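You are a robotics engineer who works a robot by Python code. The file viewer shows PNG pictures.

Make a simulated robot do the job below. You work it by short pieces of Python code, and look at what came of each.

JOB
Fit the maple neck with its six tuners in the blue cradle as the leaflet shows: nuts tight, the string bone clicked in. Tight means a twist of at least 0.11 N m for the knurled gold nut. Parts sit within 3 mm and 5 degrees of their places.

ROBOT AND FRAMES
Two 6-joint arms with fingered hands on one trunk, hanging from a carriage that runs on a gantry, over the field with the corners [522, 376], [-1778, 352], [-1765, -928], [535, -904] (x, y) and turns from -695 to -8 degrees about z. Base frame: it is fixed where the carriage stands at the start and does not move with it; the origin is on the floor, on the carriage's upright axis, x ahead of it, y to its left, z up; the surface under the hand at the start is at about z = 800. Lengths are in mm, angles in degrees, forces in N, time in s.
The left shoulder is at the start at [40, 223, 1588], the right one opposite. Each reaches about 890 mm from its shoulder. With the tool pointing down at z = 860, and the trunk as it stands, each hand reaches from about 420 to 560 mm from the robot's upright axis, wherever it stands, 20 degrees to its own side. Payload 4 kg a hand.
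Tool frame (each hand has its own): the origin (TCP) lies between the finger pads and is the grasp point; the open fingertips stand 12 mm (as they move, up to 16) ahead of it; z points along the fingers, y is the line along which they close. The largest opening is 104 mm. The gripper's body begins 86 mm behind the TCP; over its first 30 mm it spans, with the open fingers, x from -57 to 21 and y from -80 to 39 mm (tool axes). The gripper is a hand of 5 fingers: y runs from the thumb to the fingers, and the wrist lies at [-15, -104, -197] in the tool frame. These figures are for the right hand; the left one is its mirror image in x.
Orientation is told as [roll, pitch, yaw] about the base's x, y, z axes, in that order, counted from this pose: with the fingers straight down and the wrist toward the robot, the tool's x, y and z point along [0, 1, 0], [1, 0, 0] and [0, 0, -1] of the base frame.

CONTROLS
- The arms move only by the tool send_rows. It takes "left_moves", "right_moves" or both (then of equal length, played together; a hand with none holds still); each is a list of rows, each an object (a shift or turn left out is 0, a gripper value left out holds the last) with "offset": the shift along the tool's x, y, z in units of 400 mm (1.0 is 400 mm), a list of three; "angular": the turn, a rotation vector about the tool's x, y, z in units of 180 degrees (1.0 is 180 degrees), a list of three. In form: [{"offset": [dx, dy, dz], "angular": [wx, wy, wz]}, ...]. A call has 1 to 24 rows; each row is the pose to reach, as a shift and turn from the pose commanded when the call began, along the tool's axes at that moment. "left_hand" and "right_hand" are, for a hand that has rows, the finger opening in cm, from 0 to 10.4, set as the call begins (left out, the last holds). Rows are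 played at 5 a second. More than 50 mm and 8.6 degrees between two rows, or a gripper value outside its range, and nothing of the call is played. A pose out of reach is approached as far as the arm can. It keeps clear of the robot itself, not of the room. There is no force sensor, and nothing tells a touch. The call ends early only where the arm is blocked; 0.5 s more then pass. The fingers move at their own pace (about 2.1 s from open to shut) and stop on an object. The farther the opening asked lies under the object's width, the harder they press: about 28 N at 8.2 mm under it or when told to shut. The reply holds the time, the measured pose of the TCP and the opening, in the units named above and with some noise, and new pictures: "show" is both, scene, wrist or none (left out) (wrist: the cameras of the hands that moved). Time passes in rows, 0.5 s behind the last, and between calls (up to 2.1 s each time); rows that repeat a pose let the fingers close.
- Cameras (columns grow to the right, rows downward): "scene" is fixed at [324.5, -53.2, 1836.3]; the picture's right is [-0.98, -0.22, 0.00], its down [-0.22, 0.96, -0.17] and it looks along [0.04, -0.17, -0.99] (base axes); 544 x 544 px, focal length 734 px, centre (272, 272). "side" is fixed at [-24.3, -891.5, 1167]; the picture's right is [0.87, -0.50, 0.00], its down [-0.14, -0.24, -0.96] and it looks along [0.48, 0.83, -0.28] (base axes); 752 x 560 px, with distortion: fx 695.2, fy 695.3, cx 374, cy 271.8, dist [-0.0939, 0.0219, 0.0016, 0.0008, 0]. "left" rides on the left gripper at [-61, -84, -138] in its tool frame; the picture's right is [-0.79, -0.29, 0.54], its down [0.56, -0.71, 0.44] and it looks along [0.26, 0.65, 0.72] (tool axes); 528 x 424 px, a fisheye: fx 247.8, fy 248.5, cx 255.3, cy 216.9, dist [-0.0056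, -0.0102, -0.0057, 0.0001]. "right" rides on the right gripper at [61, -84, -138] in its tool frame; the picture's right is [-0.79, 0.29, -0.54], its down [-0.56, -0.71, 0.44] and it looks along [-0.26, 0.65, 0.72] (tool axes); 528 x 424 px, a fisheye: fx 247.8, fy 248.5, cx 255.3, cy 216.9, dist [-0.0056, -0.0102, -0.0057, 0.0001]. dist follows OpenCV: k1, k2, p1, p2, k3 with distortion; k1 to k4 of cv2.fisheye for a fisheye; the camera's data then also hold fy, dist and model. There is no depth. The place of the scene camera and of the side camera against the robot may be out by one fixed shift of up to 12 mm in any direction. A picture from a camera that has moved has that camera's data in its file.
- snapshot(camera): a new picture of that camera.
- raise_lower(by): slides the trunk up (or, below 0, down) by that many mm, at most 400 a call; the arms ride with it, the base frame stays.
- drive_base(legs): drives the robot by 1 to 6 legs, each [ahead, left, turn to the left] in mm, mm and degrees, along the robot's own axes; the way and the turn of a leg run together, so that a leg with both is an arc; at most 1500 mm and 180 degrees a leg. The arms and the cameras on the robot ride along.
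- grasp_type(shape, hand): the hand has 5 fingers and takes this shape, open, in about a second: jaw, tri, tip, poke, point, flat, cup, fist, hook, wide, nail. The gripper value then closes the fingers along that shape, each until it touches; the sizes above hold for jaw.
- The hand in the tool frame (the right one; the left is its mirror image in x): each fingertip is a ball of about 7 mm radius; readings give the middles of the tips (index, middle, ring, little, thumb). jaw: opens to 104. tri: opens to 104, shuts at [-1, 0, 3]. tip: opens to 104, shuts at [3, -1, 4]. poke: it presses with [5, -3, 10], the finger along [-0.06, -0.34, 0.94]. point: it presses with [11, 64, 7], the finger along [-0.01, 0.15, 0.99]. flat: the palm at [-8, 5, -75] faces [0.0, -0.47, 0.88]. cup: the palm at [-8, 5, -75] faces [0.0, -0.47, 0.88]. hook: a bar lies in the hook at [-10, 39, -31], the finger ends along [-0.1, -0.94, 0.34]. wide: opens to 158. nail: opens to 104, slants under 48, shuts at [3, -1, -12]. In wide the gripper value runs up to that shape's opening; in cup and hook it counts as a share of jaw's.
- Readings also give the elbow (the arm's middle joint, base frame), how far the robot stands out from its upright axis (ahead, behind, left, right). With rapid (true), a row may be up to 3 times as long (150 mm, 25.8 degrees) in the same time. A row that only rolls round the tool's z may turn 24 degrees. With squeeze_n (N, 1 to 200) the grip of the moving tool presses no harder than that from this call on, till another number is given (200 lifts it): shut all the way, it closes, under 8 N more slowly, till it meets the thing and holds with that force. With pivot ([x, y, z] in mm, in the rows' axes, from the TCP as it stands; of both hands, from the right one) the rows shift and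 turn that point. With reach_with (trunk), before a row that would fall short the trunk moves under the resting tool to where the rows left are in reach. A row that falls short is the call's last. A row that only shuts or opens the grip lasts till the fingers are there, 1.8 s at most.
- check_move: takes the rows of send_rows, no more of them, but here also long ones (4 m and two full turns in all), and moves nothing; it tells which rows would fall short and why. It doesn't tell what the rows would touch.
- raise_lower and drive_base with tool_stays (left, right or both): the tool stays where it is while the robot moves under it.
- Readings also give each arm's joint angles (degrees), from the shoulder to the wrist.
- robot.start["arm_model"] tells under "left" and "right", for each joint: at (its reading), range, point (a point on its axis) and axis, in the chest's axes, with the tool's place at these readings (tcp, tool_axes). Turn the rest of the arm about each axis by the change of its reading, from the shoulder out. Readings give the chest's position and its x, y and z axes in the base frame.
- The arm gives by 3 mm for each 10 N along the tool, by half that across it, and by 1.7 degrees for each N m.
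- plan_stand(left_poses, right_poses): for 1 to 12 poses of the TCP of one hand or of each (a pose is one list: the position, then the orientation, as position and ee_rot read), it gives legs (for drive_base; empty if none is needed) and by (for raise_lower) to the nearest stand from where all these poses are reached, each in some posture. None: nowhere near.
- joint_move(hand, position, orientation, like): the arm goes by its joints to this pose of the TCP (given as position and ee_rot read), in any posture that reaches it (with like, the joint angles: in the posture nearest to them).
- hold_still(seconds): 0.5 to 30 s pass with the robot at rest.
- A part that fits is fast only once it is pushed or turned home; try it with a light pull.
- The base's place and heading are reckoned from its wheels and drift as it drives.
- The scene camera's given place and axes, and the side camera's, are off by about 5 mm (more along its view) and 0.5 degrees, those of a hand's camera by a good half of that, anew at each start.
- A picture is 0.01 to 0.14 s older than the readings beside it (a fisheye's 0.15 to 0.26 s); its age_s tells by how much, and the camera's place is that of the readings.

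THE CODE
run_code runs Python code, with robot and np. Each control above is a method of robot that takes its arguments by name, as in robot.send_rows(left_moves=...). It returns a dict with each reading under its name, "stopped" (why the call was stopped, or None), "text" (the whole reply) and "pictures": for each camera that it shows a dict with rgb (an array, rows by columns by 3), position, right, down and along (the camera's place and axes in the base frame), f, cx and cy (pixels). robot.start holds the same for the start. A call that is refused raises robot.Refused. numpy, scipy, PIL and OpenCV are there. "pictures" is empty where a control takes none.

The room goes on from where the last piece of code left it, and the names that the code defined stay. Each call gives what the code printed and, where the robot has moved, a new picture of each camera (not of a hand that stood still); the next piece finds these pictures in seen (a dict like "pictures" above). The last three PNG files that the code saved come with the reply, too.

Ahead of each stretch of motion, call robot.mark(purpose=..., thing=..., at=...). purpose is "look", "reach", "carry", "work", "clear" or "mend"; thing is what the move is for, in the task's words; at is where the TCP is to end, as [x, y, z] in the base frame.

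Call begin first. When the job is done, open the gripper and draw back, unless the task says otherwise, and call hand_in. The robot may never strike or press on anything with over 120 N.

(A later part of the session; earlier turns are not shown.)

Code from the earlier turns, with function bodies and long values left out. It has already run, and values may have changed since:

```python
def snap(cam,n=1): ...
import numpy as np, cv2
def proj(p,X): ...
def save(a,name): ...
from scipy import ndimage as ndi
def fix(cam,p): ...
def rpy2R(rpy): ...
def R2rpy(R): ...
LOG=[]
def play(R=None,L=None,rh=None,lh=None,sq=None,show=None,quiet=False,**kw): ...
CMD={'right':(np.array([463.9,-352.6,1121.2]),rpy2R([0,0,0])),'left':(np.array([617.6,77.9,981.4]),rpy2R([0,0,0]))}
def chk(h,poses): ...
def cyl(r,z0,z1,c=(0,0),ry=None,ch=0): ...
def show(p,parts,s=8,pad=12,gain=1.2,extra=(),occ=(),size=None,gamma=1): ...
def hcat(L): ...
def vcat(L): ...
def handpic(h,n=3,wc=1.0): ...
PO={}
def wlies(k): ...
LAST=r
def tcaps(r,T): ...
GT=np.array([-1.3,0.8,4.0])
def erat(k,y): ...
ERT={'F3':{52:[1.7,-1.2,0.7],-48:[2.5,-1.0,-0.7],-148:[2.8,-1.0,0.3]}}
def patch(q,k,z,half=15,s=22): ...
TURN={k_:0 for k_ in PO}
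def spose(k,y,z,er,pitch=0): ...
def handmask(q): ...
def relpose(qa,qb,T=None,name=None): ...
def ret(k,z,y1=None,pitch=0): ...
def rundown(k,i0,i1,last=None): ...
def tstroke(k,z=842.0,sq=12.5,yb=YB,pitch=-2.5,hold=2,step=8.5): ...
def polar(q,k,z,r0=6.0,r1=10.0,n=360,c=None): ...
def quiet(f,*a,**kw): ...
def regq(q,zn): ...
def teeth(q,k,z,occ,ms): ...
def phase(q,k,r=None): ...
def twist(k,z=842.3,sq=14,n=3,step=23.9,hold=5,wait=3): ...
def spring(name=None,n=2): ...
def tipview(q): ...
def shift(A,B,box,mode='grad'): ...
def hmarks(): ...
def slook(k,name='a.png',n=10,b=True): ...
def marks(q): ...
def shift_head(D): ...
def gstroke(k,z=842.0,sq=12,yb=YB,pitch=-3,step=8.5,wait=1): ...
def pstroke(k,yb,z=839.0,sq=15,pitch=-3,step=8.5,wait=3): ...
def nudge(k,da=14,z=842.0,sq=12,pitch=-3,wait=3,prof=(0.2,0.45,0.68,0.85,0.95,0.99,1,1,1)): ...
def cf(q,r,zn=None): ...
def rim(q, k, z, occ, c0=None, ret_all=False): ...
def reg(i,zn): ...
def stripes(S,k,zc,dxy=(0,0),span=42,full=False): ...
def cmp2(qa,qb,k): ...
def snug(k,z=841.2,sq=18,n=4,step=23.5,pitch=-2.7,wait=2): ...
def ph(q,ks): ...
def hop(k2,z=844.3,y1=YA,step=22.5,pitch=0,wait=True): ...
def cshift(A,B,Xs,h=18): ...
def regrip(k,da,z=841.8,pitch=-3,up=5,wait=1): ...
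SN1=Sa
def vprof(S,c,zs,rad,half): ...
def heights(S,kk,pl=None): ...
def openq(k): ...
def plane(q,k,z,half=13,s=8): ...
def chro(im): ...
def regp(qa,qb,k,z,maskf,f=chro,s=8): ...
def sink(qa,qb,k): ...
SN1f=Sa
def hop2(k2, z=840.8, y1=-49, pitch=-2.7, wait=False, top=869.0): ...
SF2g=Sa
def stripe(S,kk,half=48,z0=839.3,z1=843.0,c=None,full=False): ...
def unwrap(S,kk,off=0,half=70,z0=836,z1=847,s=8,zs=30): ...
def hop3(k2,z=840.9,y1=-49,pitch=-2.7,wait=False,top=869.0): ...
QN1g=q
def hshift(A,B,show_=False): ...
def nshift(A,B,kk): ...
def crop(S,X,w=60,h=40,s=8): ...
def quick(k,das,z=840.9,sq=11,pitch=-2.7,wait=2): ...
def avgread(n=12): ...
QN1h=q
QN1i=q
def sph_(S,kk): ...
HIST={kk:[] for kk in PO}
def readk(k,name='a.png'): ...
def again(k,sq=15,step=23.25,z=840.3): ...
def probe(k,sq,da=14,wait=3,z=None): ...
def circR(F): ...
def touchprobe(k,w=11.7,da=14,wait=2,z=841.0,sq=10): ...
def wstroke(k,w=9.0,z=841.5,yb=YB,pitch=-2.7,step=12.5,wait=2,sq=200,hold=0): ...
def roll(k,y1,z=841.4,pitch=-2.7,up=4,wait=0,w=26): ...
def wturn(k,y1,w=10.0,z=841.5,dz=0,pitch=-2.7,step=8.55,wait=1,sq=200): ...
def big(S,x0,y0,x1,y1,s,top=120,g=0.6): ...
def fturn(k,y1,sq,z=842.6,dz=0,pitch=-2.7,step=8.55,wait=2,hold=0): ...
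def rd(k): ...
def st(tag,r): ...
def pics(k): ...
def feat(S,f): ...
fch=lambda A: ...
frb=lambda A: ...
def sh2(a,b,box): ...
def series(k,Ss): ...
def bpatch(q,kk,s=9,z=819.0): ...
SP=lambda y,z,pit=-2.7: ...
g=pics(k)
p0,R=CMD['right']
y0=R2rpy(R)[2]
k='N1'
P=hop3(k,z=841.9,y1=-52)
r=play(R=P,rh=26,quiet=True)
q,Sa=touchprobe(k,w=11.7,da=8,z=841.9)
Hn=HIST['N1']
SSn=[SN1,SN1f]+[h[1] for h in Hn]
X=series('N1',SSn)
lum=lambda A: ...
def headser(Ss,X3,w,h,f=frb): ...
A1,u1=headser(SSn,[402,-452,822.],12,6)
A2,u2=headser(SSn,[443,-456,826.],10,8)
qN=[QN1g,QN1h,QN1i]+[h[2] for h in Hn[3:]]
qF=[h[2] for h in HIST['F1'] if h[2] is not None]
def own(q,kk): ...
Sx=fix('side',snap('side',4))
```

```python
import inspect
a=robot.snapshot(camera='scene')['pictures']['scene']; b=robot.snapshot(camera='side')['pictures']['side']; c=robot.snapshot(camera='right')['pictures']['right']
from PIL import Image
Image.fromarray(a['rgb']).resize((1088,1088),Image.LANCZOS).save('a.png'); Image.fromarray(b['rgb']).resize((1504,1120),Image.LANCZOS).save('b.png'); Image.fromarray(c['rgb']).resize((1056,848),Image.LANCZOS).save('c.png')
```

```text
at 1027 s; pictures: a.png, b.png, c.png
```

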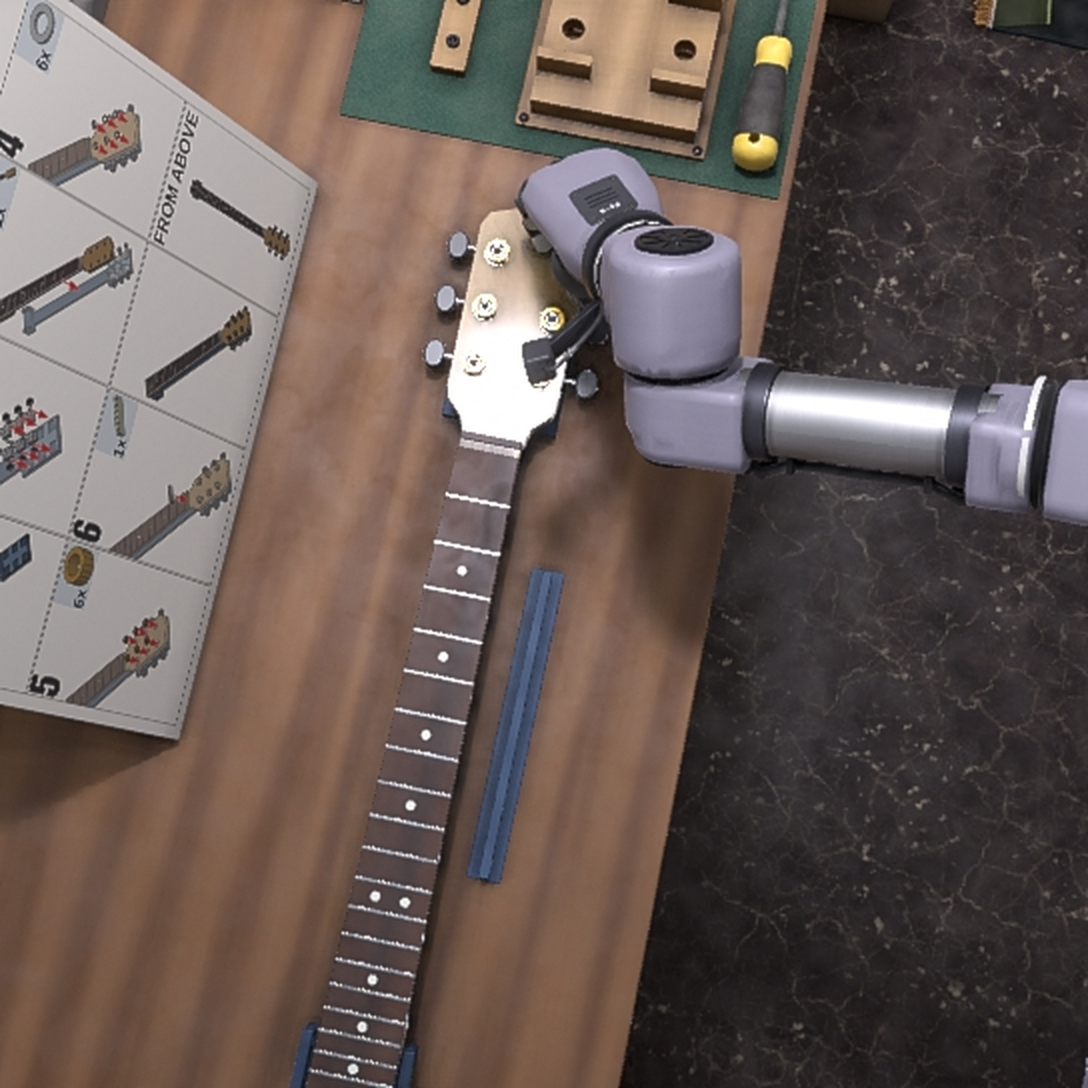

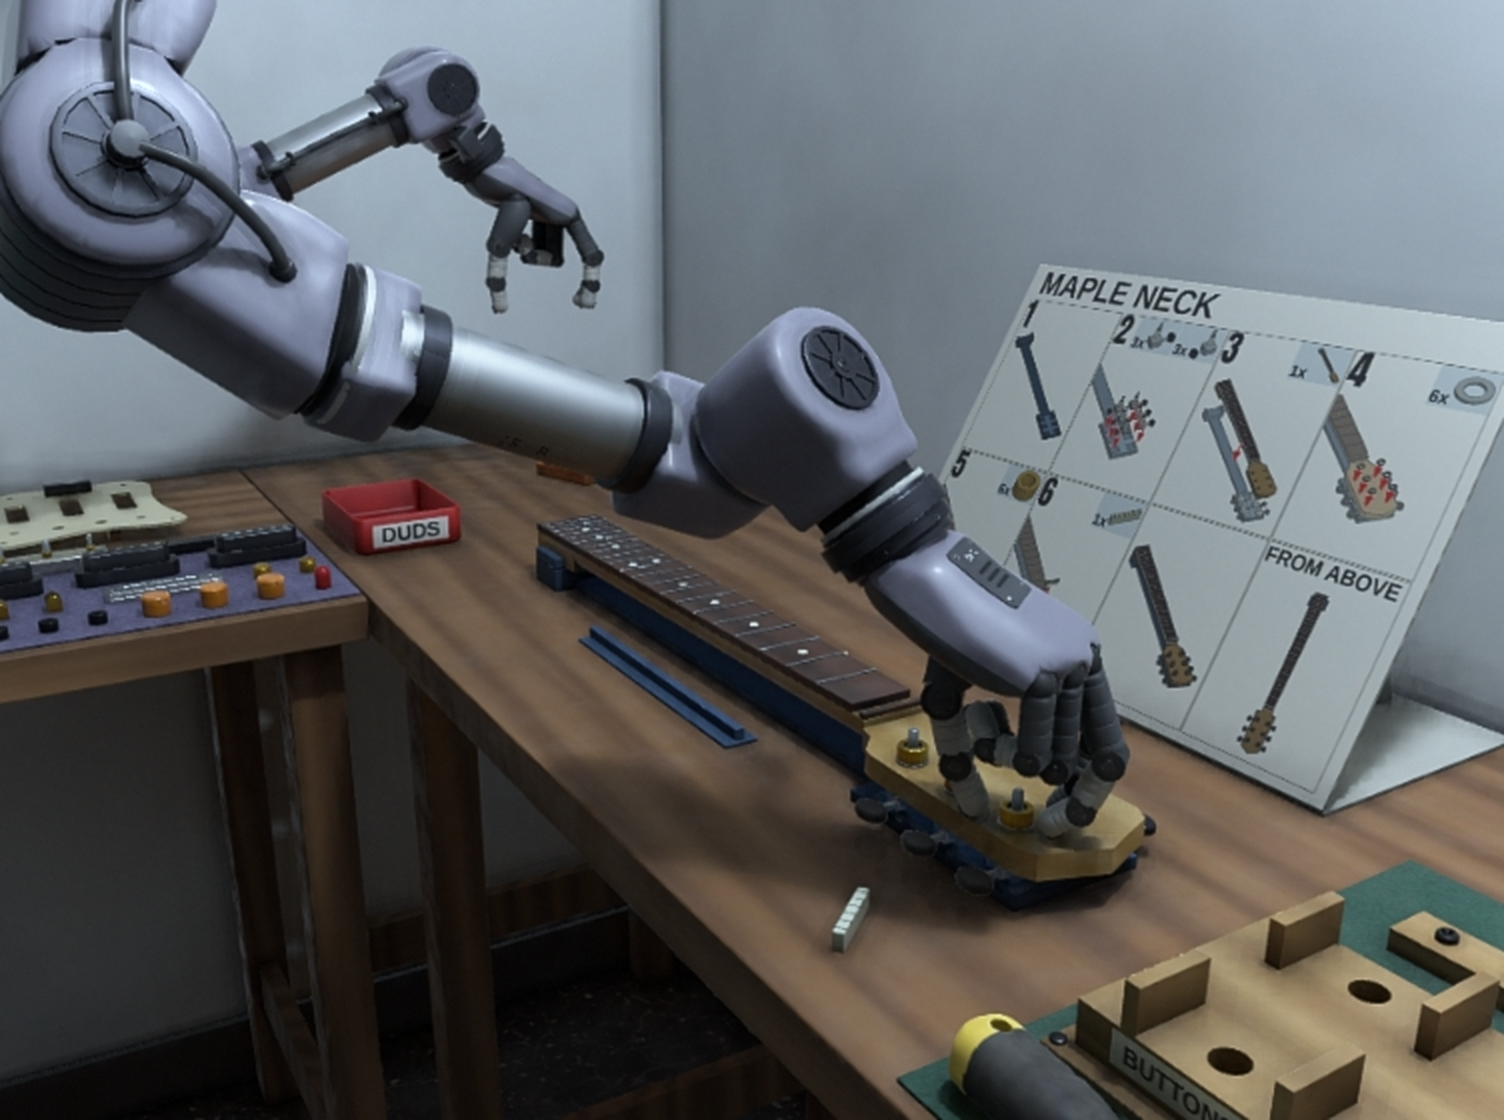

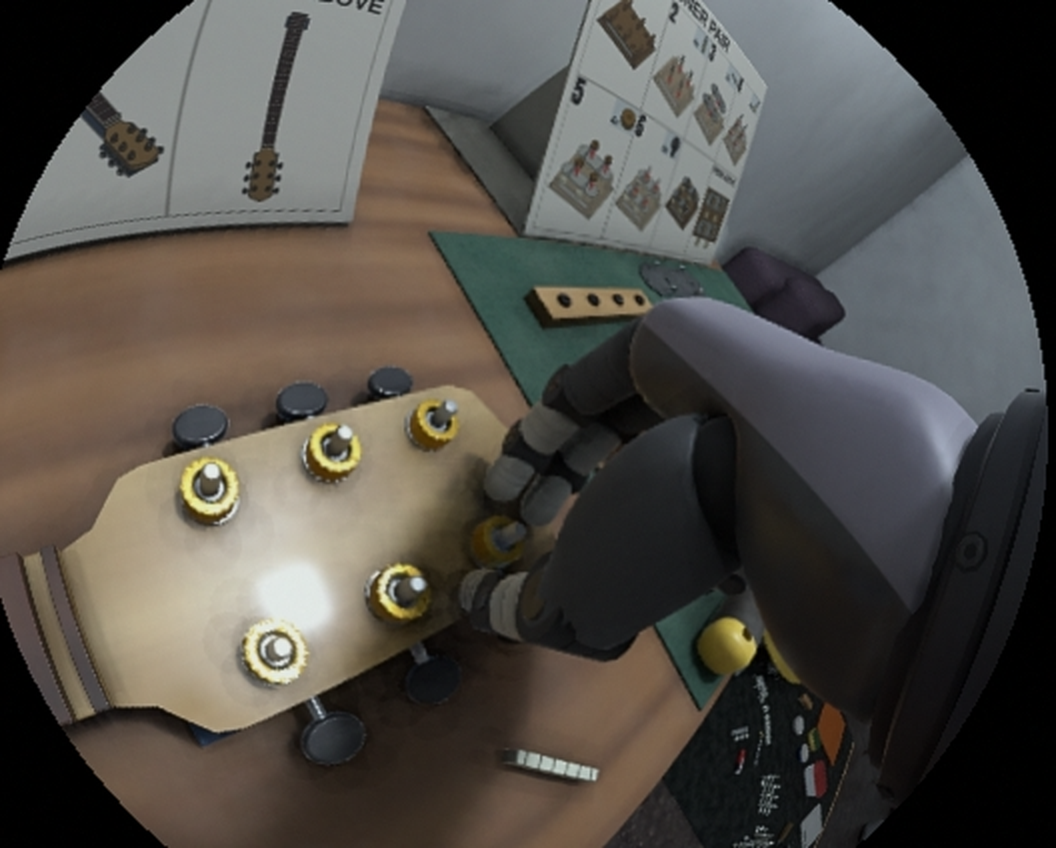

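```python
def logrow(i):
    c,r=LOG[i]; p,R=c['right']; pm=np.array(r['right_position']); Rm=rpy2R(r['right_ee_rot']); F=np.array(r['right_fingertips'])[[0,1,4]]; W=pm+F@Rm.T
    cc,Rr=circR(F); ctr=W.mean(0); kk=min(PO,key=lambda a:np.linalg.norm(np.array(PO[a])-ctr[:2]))
    return '%3d t%.0f %s %s yaw %6.1f/%6.1f w %5.1f R %4.1f tipz %s dz %4.1f dxy %s %s'%(i,r['clock'],kk,r['right_shape'],R2rpy(R)[2],r['right_ee_rot'][2],r['right_gripper_width'],Rr,W[:,2].round(1).tolist(),pm[2]-p[2],(pm-p)[:2].round(1).tolist(),r['stopped'] or '')
for i in range(len(LOG)):
    r=LOG[i][1]
    if r['clock']>560 and r['right_gripper_width']<20:
        try: print(logrow(i))
        except Exception as e: pass
```

```text
237 t567 N2 tri yaw -114.2/-114.6 w   7.2 R  9.7 tipz [850.1, 850.7, 851.0] dz  6.1 dxy [2.1, -2.0] 
240 t573 N2 tri yaw -114.2/-114.4 w   0.0 R 11.5 tipz [845.7, 849.2, 849.2] dz  7.7 dxy [6.3, -1.0] 
242 t578 N2 tri yaw -128.2/-128.1 w   0.0 R  9.5 tipz [842.6, 843.7, 844.0] dz  1.8 dxy [2.8, -1.7] 
245 t584 N2 tri yaw -128.2/-128.7 w   1.3 R  9.1 tipz [847.3, 847.2, 849.8] dz  5.5 dxy [2.7, -0.8] 
248 t602 F2 tri yaw -142.0/-142.4 w   8.3 R 13.5 tipz [845.9, 847.3, 846.6] dz  2.4 dxy [2.8, -2.7] 
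250 t612 F2 tri yaw -142.0/-142.3 w  10.1 R 13.1 tipz [844.7, 844.1, 845.4] dz  0.2 dxy [2.3, -3.7] 
252 t622 F2 tri yaw -142.0/-142.3 w   7.7 R 13.4 tipz [842.5, 842.1, 843.2] dz  0.0 dxy [2.5, -2.9] 
254 t632 F2 tri yaw -142.0/-142.0 w   6.7 R 11.8 tipz [843.3, 842.2, 842.9] dz  0.3 dxy [1.8, -2.0] 
256 t643 F2 tri yaw -142.0/-142.0 w   0.0 R 11.0 tipz [843.9, 844.1, 844.1] dz  1.8 dxy [2.3, -1.5] 
258 t654 F2 tri yaw -100.0/-100.3 w   0.0 R  9.5 tipz [848.5, 847.2, 850.3] dz  6.7 dxy [5.7, -2.4] 
260 t662 F2 tri yaw -143.0/-143.3 w   0.0 R 14.1 tipz [845.6, 841.7, 846.5] dz  3.0 dxy [5.3, -3.9] 
262 t672 F1 tri yaw -142.0/-142.1 w   9.0 R 13.5 tipz [845.0, 845.8, 846.5] dz  1.8 dxy [2.8, -1.5] 
264 t683 F1 tri yaw -142.0/-142.3 w   9.4 R 13.0 tipz [843.5, 844.1, 846.0] dz  1.0 dxy [3.3, -1.2] 
266 t693 F1 tri yaw -142.0/-142.2 w   9.0 R 13.8 tipz [843.4, 843.2, 844.5] dz  0.8 dxy [3.4, -1.2] 
268 t704 F1 tri yaw -142.0/-142.1 w   8.4 R 13.4 tipz [842.9, 844.8, 845.3] dz  1.6 dxy [2.5, -2.5] 
270 t714 F1 tri yaw -142.0/-142.3 w   7.6 R 13.5 tipz [845.2, 846.8, 846.3] dz  3.0 dxy [2.7, -2.7] 
272 t728 F1 tri yaw -142.0/-142.0 w   0.0 R  8.1 tipz [847.4, 850.2, 849.1] dz  6.4 dxy [5.6, -1.6] 
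274 t733 F1 tri yaw -143.0/-143.2 w   2.5 R  9.7 tipz [842.8, 841.9, 846.4] dz  3.4 dxy [5.2, -4.5] 
276 t743 N1 tri yaw -142.0/-142.3 w   6.4 R 13.2 tipz [845.7, 844.9, 846.1] dz  2.0 dxy [2.9, -4.1] 
278 t753 N1 tri yaw -142.0/-142.2 w   8.7 R 13.0 tipz [844.8, 845.3, 845.5] dz  2.0 dxy [4.7, -3.4] 
280 t763 N1 tri yaw -142.0/-142.2 w   8.4 R 13.3 tipz [842.7, 843.8, 844.2] dz  1.1 dxy [2.1, -3.3] 
282 t774 N1 tri yaw -142.0/-142.2 w   9.0 R 13.0 tipz [845.0, 843.6, 845.6] dz  2.0 dxy [2.1, -2.5] 
284 t784 N1 tri yaw -142.0/-142.2 w   4.3 R 11.1 tipz [845.3, 845.1, 845.0] dz  2.4 dxy [2.0, -2.2] 
286 t794 N1 tri yaw -142.0/-142.4 w  10.1 R 12.2 tipz [844.6, 845.3, 844.8] dz  2.6 dxy [1.9, -0.8] 
288 t800 N1 tri yaw -143.0/-143.4 w   2.0 R 10.7 tipz [843.6, 843.6, 843.6] dz  3.1 dxy [1.7, -2.4] 
291 t807 N1 tri yaw -143.0/-143.1 w   0.0 R  8.3 tipz [848.1, 845.6, 849.1] dz  7.4 dxy [5.4, -0.2] 
294 t818 N1 tri yaw -143.0/-143.5 w   2.1 R 10.2 tipz [842.7, 842.4, 844.4] dz  4.0 dxy [4.4, -3.5] 
297 t828 N3 tri yaw -143.0/-142.8 w   0.1 R 10.2 tipz [843.4, 842.8, 846.1] dz  5.2 dxy [9.4, 1.3] 
299 t836 N2 tri yaw -143.0/-143.0 w   0.0 R 11.2 tipz [843.8, 843.8, 843.7] dz  4.9 dxy [4.6, 0.6] 
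301 t844 F3 tri yaw -143.0/-143.3 w   0.1 R 20.5 tipz [848.5, 843.6, 849.1] dz  5.8 dxy [6.4, -1.0] 
303 t852 F2 tri yaw -147.5/-147.6 w   0.0 R 11.2 tipz [846.3, 850.2, 847.0] dz  6.6 dxy [2.6, -0.5] 
305 t858 F1 tri yaw  -63.0/ -63.2 w   0.0 R 10.7 tipz [843.4, 845.1, 844.9] dz  4.2 dxy [1.8, -2.0] 
308 t864 N1 tri yaw  -90.0/ -90.0 w   0.1 R  8.5 tipz [847.3, 848.1, 850.4] dz  8.9 dxy [2.6, -3.4] 
310 t869 N1 tri yaw  -66.0/ -66.2 w   0.1 R  9.8 tipz [841.0, 842.9, 842.1] dz  2.9 dxy [1.1, 0.2] 
312 t873 N1 tri yaw -143.0/-143.0 w   7.5 R 10.2 tipz [845.2, 842.0, 847.3] dz  4.4 dxy [5.4, -4.4] 
314 t883 N1 tri yaw -147.0/-146.8 w   0.2 R  8.7 tipz [844.8, 842.1, 847.8] dz  6.3 dxy [6.2, -0.6] 
316 t889 F1 tri yaw -143.0/-143.3 w   0.1 R 12.8 tipz [841.1, 842.4, 842.7] dz  4.1 dxy [4.4, -0.7] 
318 t895 F1 tri yaw -143.0/-143.1 w   0.1 R 11.5 tipz [844.1, 843.6, 843.1] dz  5.1 dxy [6.8, -7.8] 
320 t900 F1 tri yaw -143.0/-143.1 w   4.7 R 10.8 tipz [845.5, 842.5, 847.5] dz  6.5 dxy [5.0, -0.6] 
322 t910 F1 tri yaw  -63.0/ -62.9 w   0.7 R 11.0 tipz [841.4, 842.1, 842.0] dz  3.4 dxy [2.9, -2.1] 
324 t926 F1 tri yaw  -63.0/ -63.1 w  13.1 R 14.4 tipz [844.1, 843.4, 843.5] dz  4.6 dxy [3.2, -2.5] 
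326 t936 F1 tri yaw  -49.0/ -49.1 w   9.0 R 12.7 tipz [846.9, 846.4, 845.8] dz  2.4 dxy [2.3, -1.8] 
328 t946 F1 tri yaw -142.0/-142.0 w   7.8 R 11.0 tipz [845.6, 846.3, 846.6] dz  5.1 dxy [1.7, -0.9] 
330 t956 F1 tri yaw -142.0/-142.0 w  10.5 R 11.8 tipz [844.2, 844.3, 846.4] dz  3.6 dxy [-2.7, 0.6] 
332 t967 F1 tri yaw  -57.0/ -57.0 w  14.0 R 12.6 tipz [843.2, 842.4, 842.8] dz  1.9 dxy [2.9, -1.8] 
335 t980 F1 tri yaw   42.0/  41.8 w   7.4 R 11.3 tipz [842.2, 843.0, 842.8] dz  1.1 dxy [2.1, -2.7] 
338 t997 F1 tri yaw -136.0/-136.5 w   0.0 R 10.1 tipz [844.2, 843.2, 844.6] dz  3.0 dxy [3.8, -2.9] 
340 t1002 F1 tri yaw  -49.0/ -49.2 w   0.2 R 13.2 tipz [844.8, 844.0, 843.2] dz  4.3 dxy [0.9, -4.7] 
341 t1003 F1 tri yaw  -49.0/ -49.2 w   0.2 R 10.2 tipz [841.6, 844.3, 843.0] dz  1.8 dxy [1.3, -3.5] 
343 t1014 F1 tri yaw -109.2/-109.3 w   0.0 R 70.1 tipz [850.6, 850.9, 850.2] dz  7.6 dxy [2.0, 1.5] 
346 t1024 N1 tri yaw  -60.0/ -59.9 w   8.9 R 12.7 tipz [844.6, 843.9, 844.4] dz  3.2 dxy [2.3, -2.1]
at 1027 s; pictures: none, as the robot has not moved
```

```python
k='N2'
P=hop3(k,z=841.4,y1=-49)
print(chk('right',P))
r=play(R=P,rh=26,quiet=True); print(r['stopped'],r['right_position'],r['right_ee_rot'],r['right_gripper_width'])
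q,Sa=readk(k)
ph(q,['N1','N3','F1','F2','F3'])
```

```text
every row is in reach
None [399.5, -372.5, 848.1] [-0.2, -2.8, -48.9] 27.2
camfit [ 1.48 -0.83 -0.19 -0.07  0.09 -0.45] [0.06 0.1  0.17 0.08 0.08 0.05] 0.7 tcp-cmd [ 4.12 -1.4   1.93]
 yaw -49 nut in tool [-3.59  0.49  4.84] tips [[6.8, 19.8, 3.5], [-9.7, 20.3, 3.9], [-0.3, -21.2, 3.1]] r [21.9 20.7 22. ] z [843.2 842.9 841.7]
  stripe N2 [(np.float64(1.8), np.float64(0.032), np.float64(0.11))]
   N1 phase nan amp nan sd nan [0. 0.]
   N3 phase 2.4 amp 0.14 sd 0.7 [-0.14  0.08]
   F1 phase 8.6 amp 0.07 sd 2.0 [0.46 0.99]
   F2 phase 3.7 amp 0.09 sd 1.1 [ 0.51 -0.13]
   F3 phase 18.9 amp 0.12 sd 0.7 [-0.09 -0.1 ]
at 1029 s; pictures: scene, right, side, a.png
```

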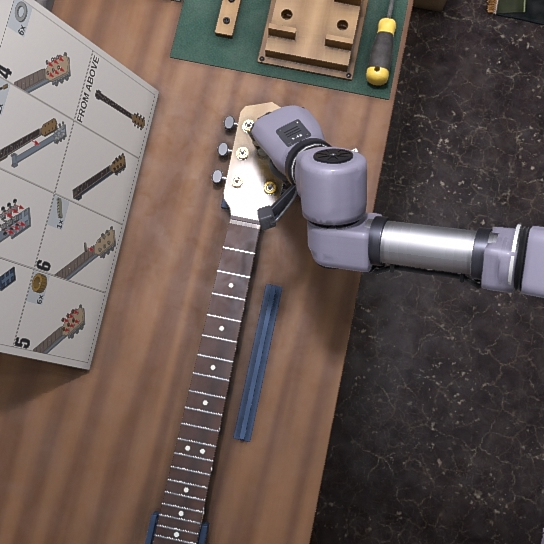

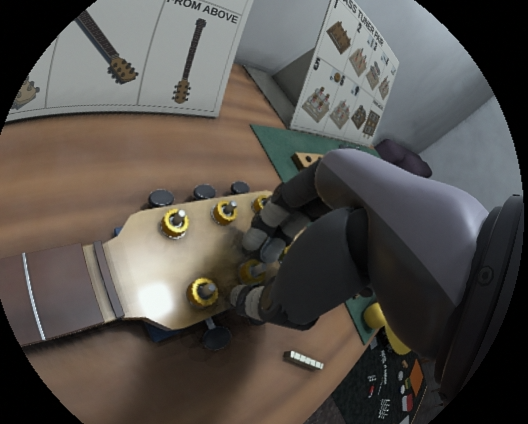

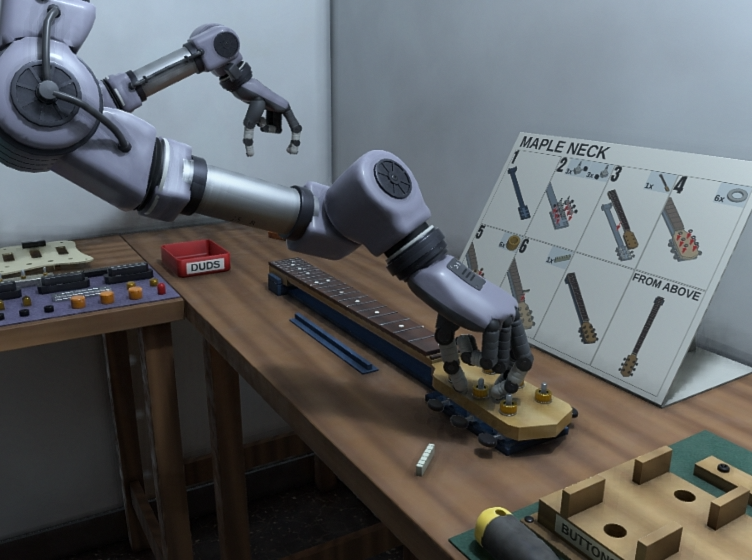

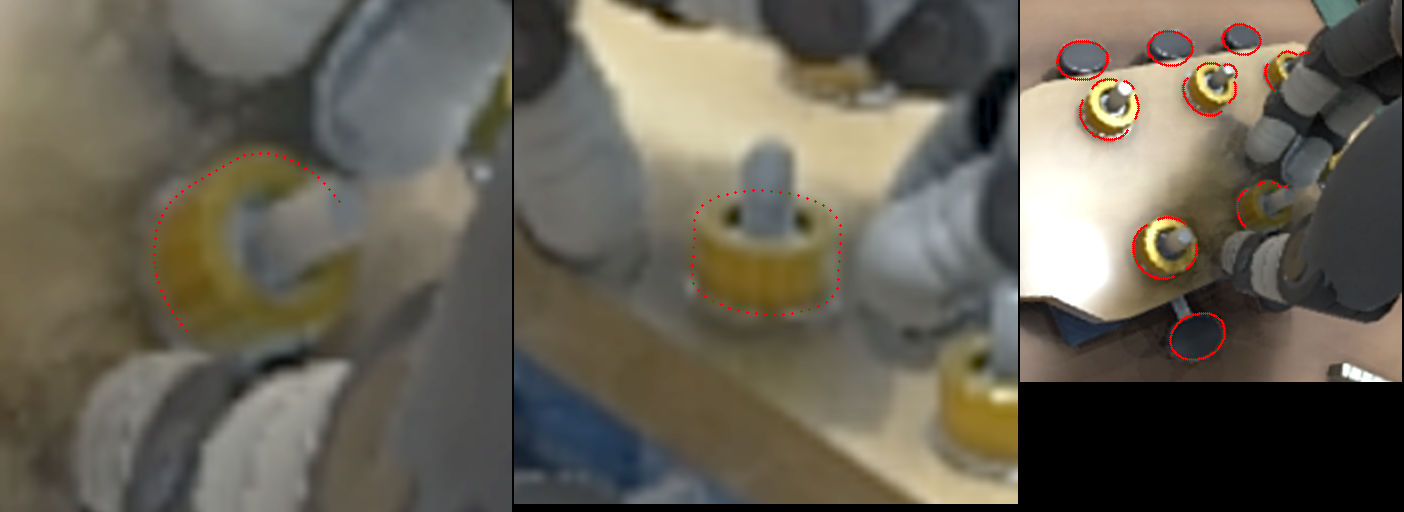

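```python
print('meas-cmd',(np.array(LAST['right_position'])-CMD['right'][0]).round(1))
ERT['N2'][-48]=[3.6,-1.8,1.9]; ERT['N2'][-148]=[3.0,-2.2,1.9]
def tprobe(k,w=11.7,da=10,wait=2,z=841.6,sq=10,pit=-2.7):
    p0,R=CMD['right']; ya=R2rpy(R)[2]
    P_=lambda y: spose(k,y,z,erat(k,y),pit)
    robot.mark(purpose='work',thing='knurled gold nut',at=(P_(ya)[0]+erat(k,ya)).tolist())
    P=[P_(ya)]*wait+[P_(ya-da*f) for f in (0.35,0.75,1,1)]
    r=play(R=P,rh=w,sq=sq,quiet=True); F=np.array(r['right_fingertips'])
    print('touch',k,w,r['stopped'],'w',r['right_gripper_width'],F[[0,1,4]].tolist(),circR(F[[0,1,4]]),'meas-cmd',(np.array(r['right_position'])-CMD['right'][0]).round(1),r['right_ee_rot'],r['clock'])
    Sq=fix('side',snap('side',6)); Qq=handpic('right',4)
    save(hcat([show(Sq,[cyl(3,853.8,853.9,PO[k])],s=12,size=56,gamma=0.6),show(Qq,[cyl(3,844.8,844.9,PO[k])],s=10,size=64,gamma=0.6)]),'c.png')
    p1,R1=CMD['right']; r=play(R=[(p1,R1),(p1,R1),P_(ya-da*0.5),P_(ya-0.4),P_(ya)],rh=26,quiet=True); TURN[k]+=da
    return rd(k)
q,Sa=tprobe(k)
```

```text
meas-cmd [ 3.4 -1.1  4.2]
touch N2 11.7 None w 12.1 [[7.9, 11.7, 2.7], [-9.8, 7.0, 1.8], [0.6, -7.1, -0.5]] (array([0.54, 3.74]), np.float64(10.840968231538364)) meas-cmd [ 0.4 -2.8  1.4] [0.0, -3.1, -59.0] 1031.0
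camfit [ 0.   -1.27 -0.16 -0.01  0.22 -0.55] [0.06 0.1  0.16 0.08 0.08 0.05] 0.69 tcp-cmd [ 1.73 -2.6   1.79]
 yaw -50 nut in tool [0.37 1.4  4.51] tips [[6.7, 20.0, 3.1], [-10.3, 19.3, 4.2], [0.3, -20.3, 3.3]] r [19.6 20.8 21.7] z [843.2 842.2 841.2]
  open z 847.1 stripe [1.8, 6.9] amp 0.03 0.16 change -14.9, follow -10.0 top-post -9.87
   N2 nut (array([0.49, 0.03]), np.float32(0.94)) post (array([ 0.52, -0.03]), np.float32(0.9))
at 1033 s; pictures: scene, side, c.png
```

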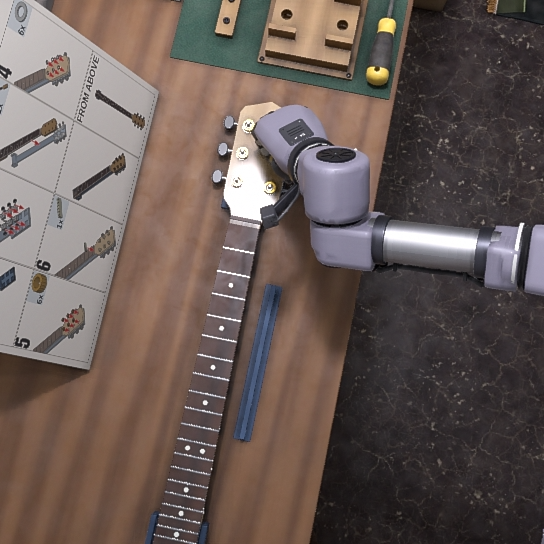

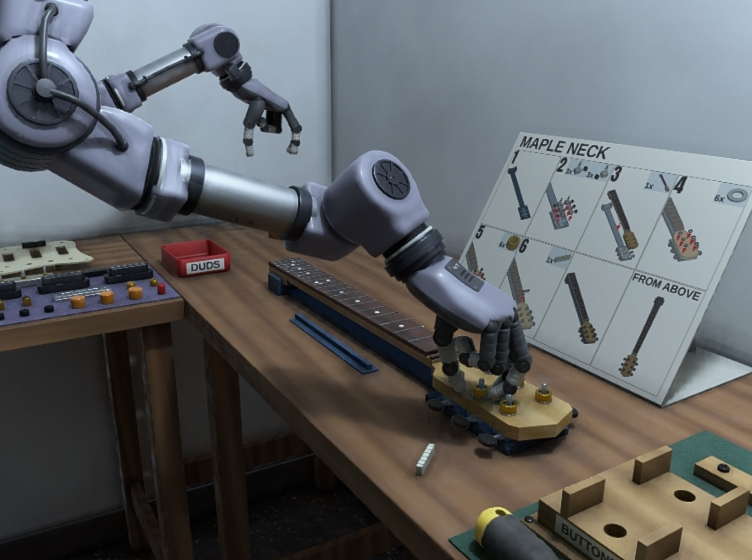

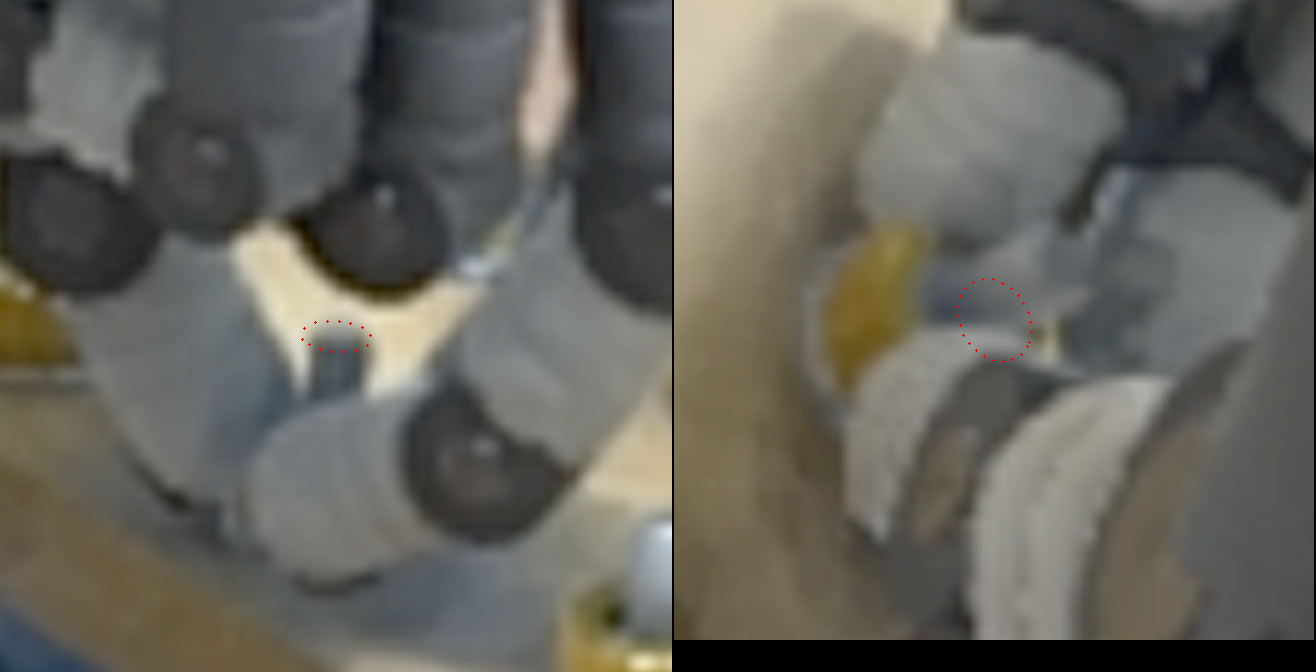

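```python
S0=HIST['N2'][0][1]; S1=HIST['N2'][1][1]
pp=[cyl(3,853.8,853.9,PO['N2']),cyl(7.7,837,837.1,PO['N2'])]
def crop(S,kk,s=16,h=22,g=0.6):
    c=proj(S,np.r_[PO[kk],843.0]); c=np.round(c).astype(int).ravel()
    im=S['rgb'][c[1]-h:c[1]+h,c[0]-h:c[0]+h].astype(np.float32)
    im=(np.clip(im/im.max(),0,1)**g*255).astype(np.uint8)
    import cv2
    return cv2.resize(im,None,fx=s,fy=s,interpolation=cv2.INTER_CUBIC)
save(hcat([crop(S0,'N2'),crop(S1,'N2')]),'a.png')
```

```text
at 1033 s; pictures: a.png
```

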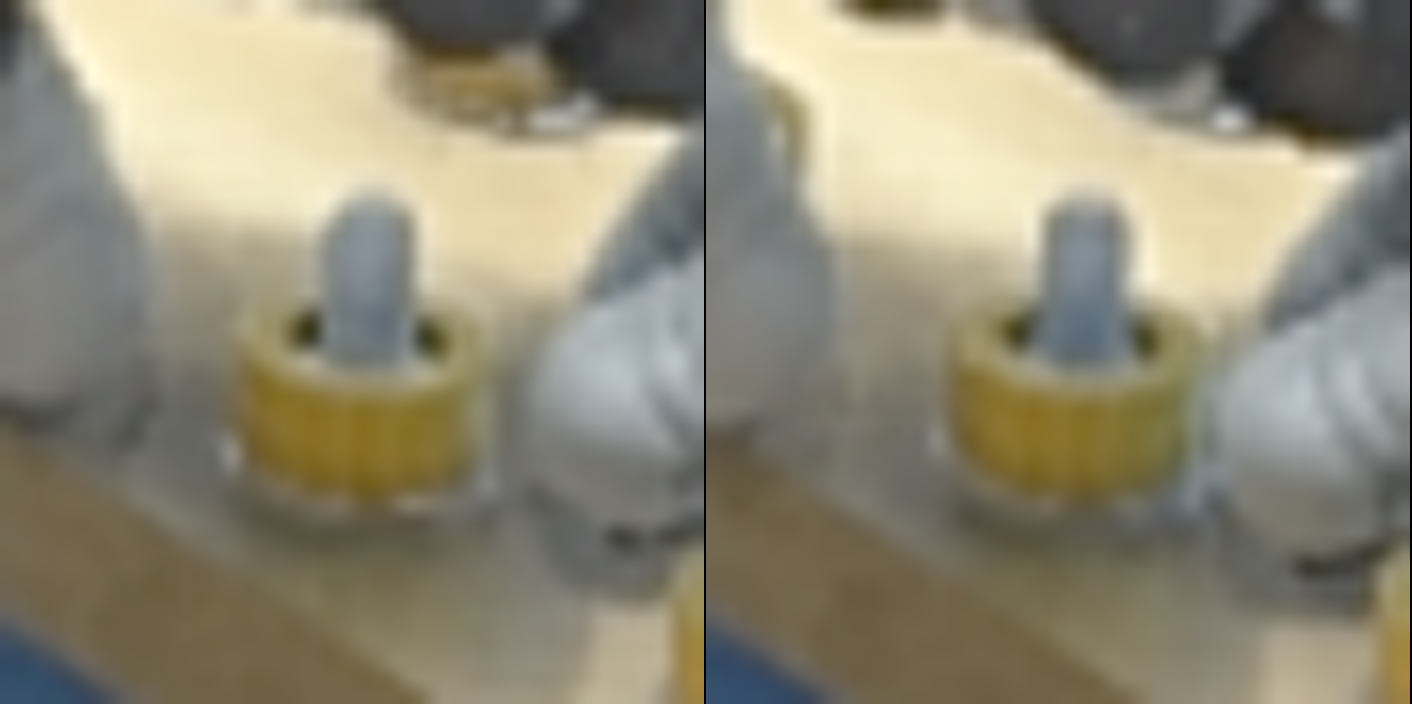

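```python
import cv2
def cropb(S,box,s=6,g=0.6):
    im=S['rgb'][box[1]:box[3],box[0]:box[2]].astype(np.float32)
    im=(np.clip(im/200,0,1)**g*255).astype(np.uint8)
    return cv2.resize(im,None,fx=s,fy=s,interpolation=cv2.INTER_CUBIC)
box=(415,360,535,460)
d=np.clip(128+3*(S1['rgb'].astype(float)-S0['rgb'].astype(float)),0,255).astype(np.uint8)[box[1]:box[3],box[0]:box[2]]
save(hcat([cropb(S0,box,5),cropb(S1,box,5),cv2.resize(d,None,fx=5,fy=5,interpolation=cv2.INTER_CUBIC)]),'a.png')
for S in (S0,S1): print([np.round(stripe(S,'N2',half=h),2) for h in (30,42)])
print('button',shift(S0,S1,(448,412,470,430)),'N1 button',shift(S0,S1,(476,432,498,450)))
for kk in ['N1','F1']: print(kk,sph_(S0,kk),sph_(S1,kk))
q0=HIST['N2'][0][2]; q1=HIST['N2'][1][2]
save(hcat([cropb(q0,(190,240,290,360),6),cropb(q1,(190,240,290,360),6)]),'b.png')
```

```text
[array([ 1.9 ,  0.04,  0.11, -0.13, 16.28]), array([ 1.75,  0.03,  0.38, -0.13, 16.28])]
[array([ 6.84,  0.03,  0.16, -0.11, 15.76]), array([ 6.96,  0.03,  0.38, -0.11, 15.76])]
button (array([0.71, 0.26]), np.float32(0.88)) N1 button (array([-0.01,  0.01]), np.float32(0.99))
N1 (np.float64(13.9), np.float64(0.006), np.float64(0.53)) (np.float64(12.0), np.float64(0.009), np.float64(0.4))
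F1 (np.float64(7.3), np.float64(0.014), np.float64(0.18)) (np.float64(7.5), np.float64(0.017), np.float64(0.19))
at 1033 s; pictures: a.png, b.png
```

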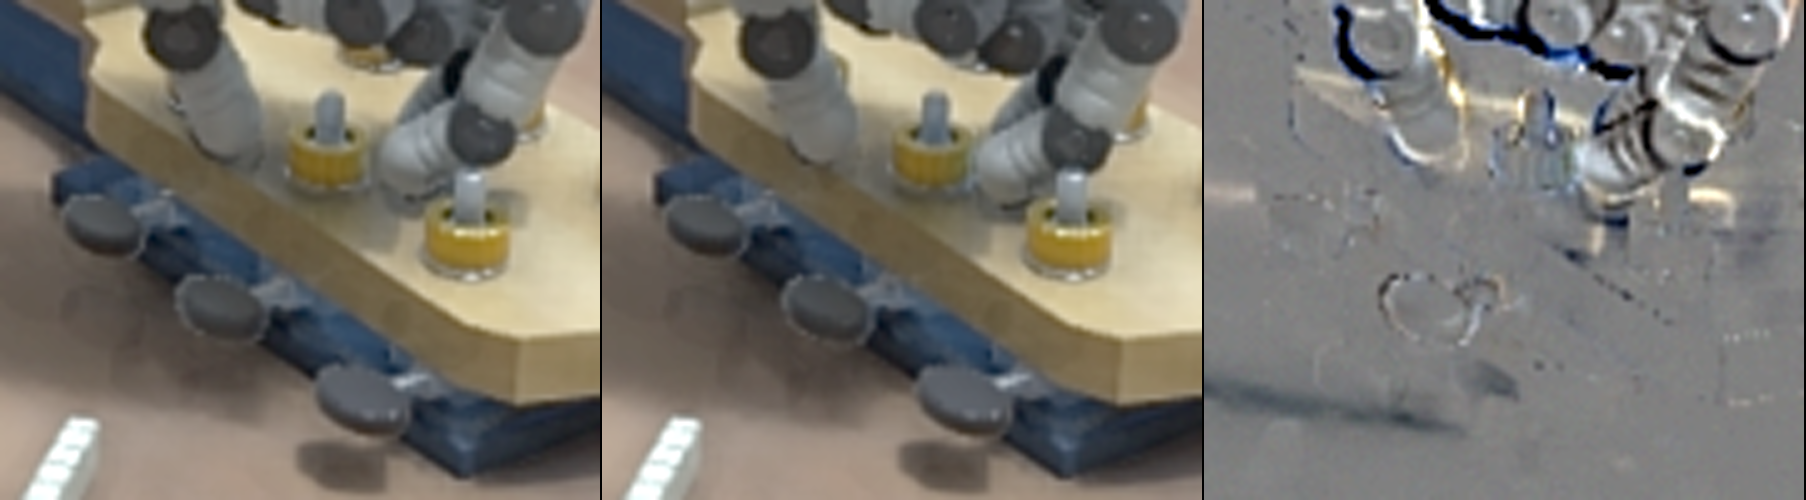

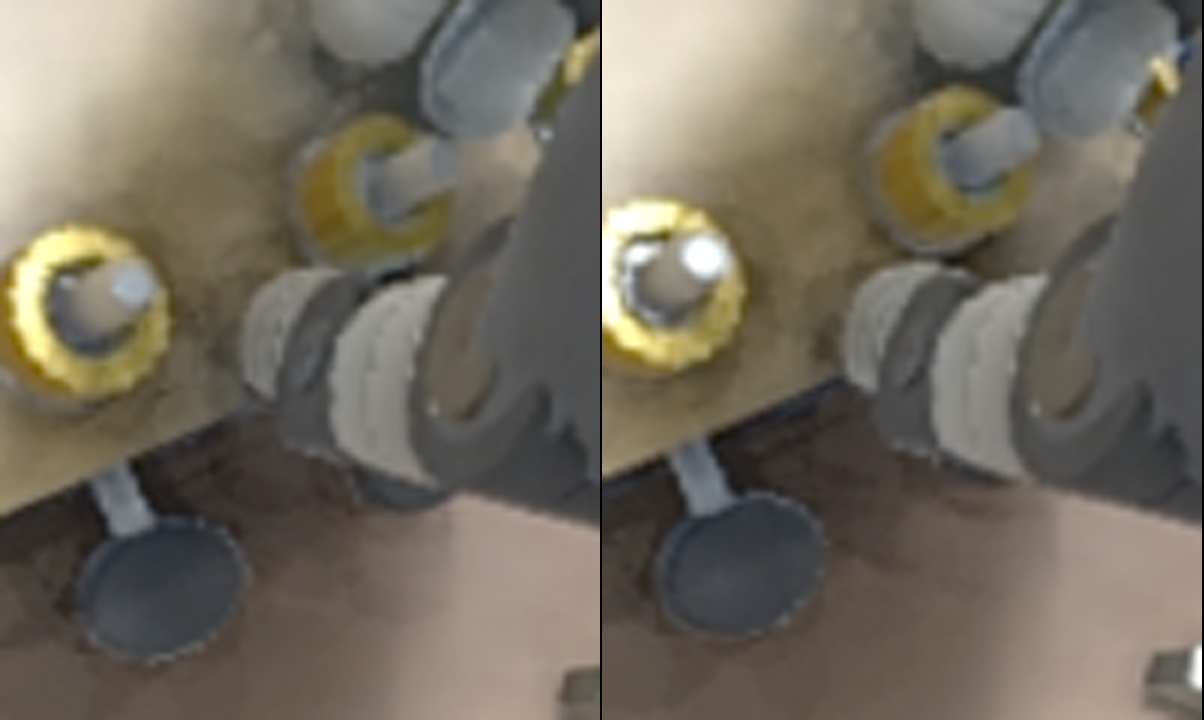

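```python
def stripe2(S,kk,off,half=36,z0=839.3,z1=843.0):
    c=np.array(PO[kk],float); C=np.array(S['position']); a0=np.arctan2(C[1]-c[1],C[0]-c[0]); t=np.array([-np.sin(a0),np.cos(a0)]); A=S['rgb'].astype(float); zs=np.linspace(z0,z1,7); c=c+off*t
    th=a0+np.radians(np.arange(-half,half+0.1,1.0)); P=np.array([[np.r_[c+8.2*np.array([np.cos(a),np.sin(a)]),z] for a in th] for z in zs])
    uv=proj(S,P.reshape(-1,3)); l=np.log(sum(ndi.map_coordinates(A[...,i],[uv[:,1],uv[:,0]],order=5) for i in range(2)).reshape(P.shape[:2])).mean(0)
    u=(th-a0)/np.radians(half); w=np.cos(u*1.3); B=np.c_[np.cos(18*th),np.sin(18*th),np.polynomial.legendre.legvander(u,4)]
    s=np.linalg.lstsq(B*w[:,None],l*w,rcond=None)[0]; return (np.degrees(np.arctan2(s[1],s[0]))/18)%20,np.hypot(*s[:2])
def postoff(S,kk,z0=848.5,z1=852.5):
    c=np.array(PO[kk],float); C=np.array(S['position']); a0=np.arctan2(C[1]-c[1],C[0]-c[0]); t=np.array([-np.sin(a0),np.cos(a0)]); A=S['rgb'].astype(float)
    xs=np.arange(-6,6.01,0.05); P=np.array([[np.r_[c+x*t,z] for x in xs] for z in np.linspace(851,853.5,5)]); uv=proj(S,P.reshape(-1,3))
    im=np.stack([ndi.map_coordinates(A[...,i],[uv[:,1],uv[:,0]],order=3) for i in range(3)],-1).reshape(5,-1,3).mean(0); v=im[:,0]; ed=[]
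    for sg in(-1,1):
        m=(xs*sg>1.0)&(xs*sg<5); g=np.abs(np.gradient(v))[m]; g=np.clip(g-0.5*g.max(),0,None); ed.append((g*xs[m]).sum()/g.sum())
    return np.mean(ed),ed[1]-ed[0]
for kk in ['F1','N1','N2']:
    H=HIST[kk]; print(kk)
    for i,h in enumerate(H):
        S=h[1]; st_=stripe(S,kk,half=36); po=postoff(S,kk)
        u=np.round(proj(S,np.array([np.r_[PO[kk],843.0]]))[0]).astype(int)
        sh=shift(H[0][1],S,(u[0]-7,u[1]-2,u[0]+8,u[1]+6))
        print('  ',i,'turn %.0f'%h[3],'ph %.1f amp %.3f off %.2f wid %.2f'%(st_[0],st_[1],st_[3],st_[4]),'post %.2f w %.1f'%po,'nutshift',sh[0].round(2),round(float(sh[1]),2),'ph(post) %.1f'%stripe2(S,kk,po[0])[0],'ph(0) %.1f'%stripe2(S,kk,0)[0])
save(vcat([hcat([crop(h[1],'F1',s=8,h=16) for h in HIST['F1'][:6]]),hcat([crop(h[1],'F1',s=8,h=16) for h in HIST['F1'][6:12]])]),'a.png')
```

```text
F1
   0 turn 0 ph 4.2 amp 0.038 off 0.23 wid 15.89 post 0.18 w 5.7 nutshift [0. 0.] 1.0 ph(post) 4.4 ph(0) 5.5
   1 turn 0 ph 18.4 amp 0.024 off -0.68 wid 15.92 post -0.67 w 5.7 nutshift [-0.96 -0.26] 0.92 ph(post) 18.3 ph(0) 14.4
   2 turn 1271 ph 6.4 amp 0.034 off -0.39 wid 15.75 post -0.50 w 5.7 nutshift [-0.71 -0.21] 0.96 ph(post) 7.0 ph(0) 4.3
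   3 turn 1365 ph 13.7 amp 0.034 off -0.38 wid 16.47 post -0.31 w 5.9 nutshift [-0.58  0.22] 0.95 ph(post) 13.3 ph(0) 11.4
   4 turn 1459 ph 17.8 amp 0.032 off -0.96 wid 15.98 post -0.85 w 5.7 nutshift [-1.29 -0.03] 0.94 ph(post) 17.1 ph(0) 12.1
   5 turn 1553 ph 5.1 amp 0.042 off -0.06 wid 16.21 post -0.12 w 5.8 nutshift [-0.29  0.2 ] 0.97 ph(post) 5.4 ph(0) 4.7
   6 turn 1567 ph 12.1 amp 0.030 off 0.24 wid 15.97 post 0.26 w 5.7 nutshift [0.08 0.03] 0.96 ph(post) 12.0 ph(0) 13.6
   7 turn 1581 ph 19.8 amp 0.037 off -0.12 wid 16.48 post -0.07 w 5.7 nutshift [-0.28  0.15] 0.95 ph(post) 19.4 ph(0) 18.9
   8 turn 1953 ph 8.1 amp 0.033 off -0.31 wid 16.36 post -0.21 w 5.7 nutshift [-0.43 -0.06] 0.96 ph(post) 7.4 ph(0) 6.1
   9 turn 1961 ph 16.4 amp 0.044 off 0.17 wid 16.05 post 0.20 w 5.7 nutshift [0.03 0.02] 0.96 ph(post) 16.2 ph(0) 17.5
   10 turn 1777 ph 6.5 amp 0.036 off -0.28 wid 15.42 post -0.39 w 5.8 nutshift [-0.61 -0.76] 0.94 ph(post) 7.2 ph(0) 4.9
   11 turn 1957 ph 8.9 amp 0.031 off -0.87 wid 16.16 post -0.88 w 5.6 nutshift [-1.26 -0.09] 0.95 ph(post) 8.9 ph(0) 3.9
N1
   0 turn 0 ph 0.5 amp 0.031 off -0.46 wid 15.93 post -0.32 w 5.8 nutshift [-0.  0.] 1.0 ph(post) 19.5 ph(0) 17.5
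   1 turn 0 ph 17.8 amp 0.030 off -0.20 wid 16.49 post -0.01 w 5.7 nutshift [0.01 0.12] 0.97 ph(post) 16.7 ph(0) 16.7
   2 turn 0 ph 16.8 amp 0.022 off 0.07 wid 16.64 post 0.12 w 5.8 nutshift [0.31 0.15] 0.95 ph(post) 16.4 ph(0) 17.2
   3 turn 1561 ph 7.5 amp 0.025 off -0.96 wid 16.23 post -0.86 w 5.8 nutshift [-0.65  0.03] 0.95 ph(post) 7.0 ph(0) 2.0
   4 turn 1656 ph 4.9 amp 0.024 off -0.16 wid 16.25 post -0.24 w 5.7 nutshift [-0.01  0.27] 0.96 ph(post) 5.4 ph(0) 3.9
   5 turn 1664 ph 5.8 amp 0.021 off 0.10 wid 16.32 post 0.20 w 5.7 nutshift [0.54 0.19] 0.93 ph(post) 5.3 ph(0) 6.4
N2
   0 turn 1312 ph 1.7 amp 0.033 off -0.13 wid 16.28 post -0.19 w 5.8 nutshift [-0.  0.] 1.0 ph(post) 2.1 ph(0) 0.9
   1 turn 1322 ph 6.9 amp 0.029 off -0.11 wid 15.76 post 0.48 w 5.8 nutshift [0.49 0.03] 0.94 ph(post) 3.0 ph(0) 6.2
at 1033 s; pictures: a.png
```

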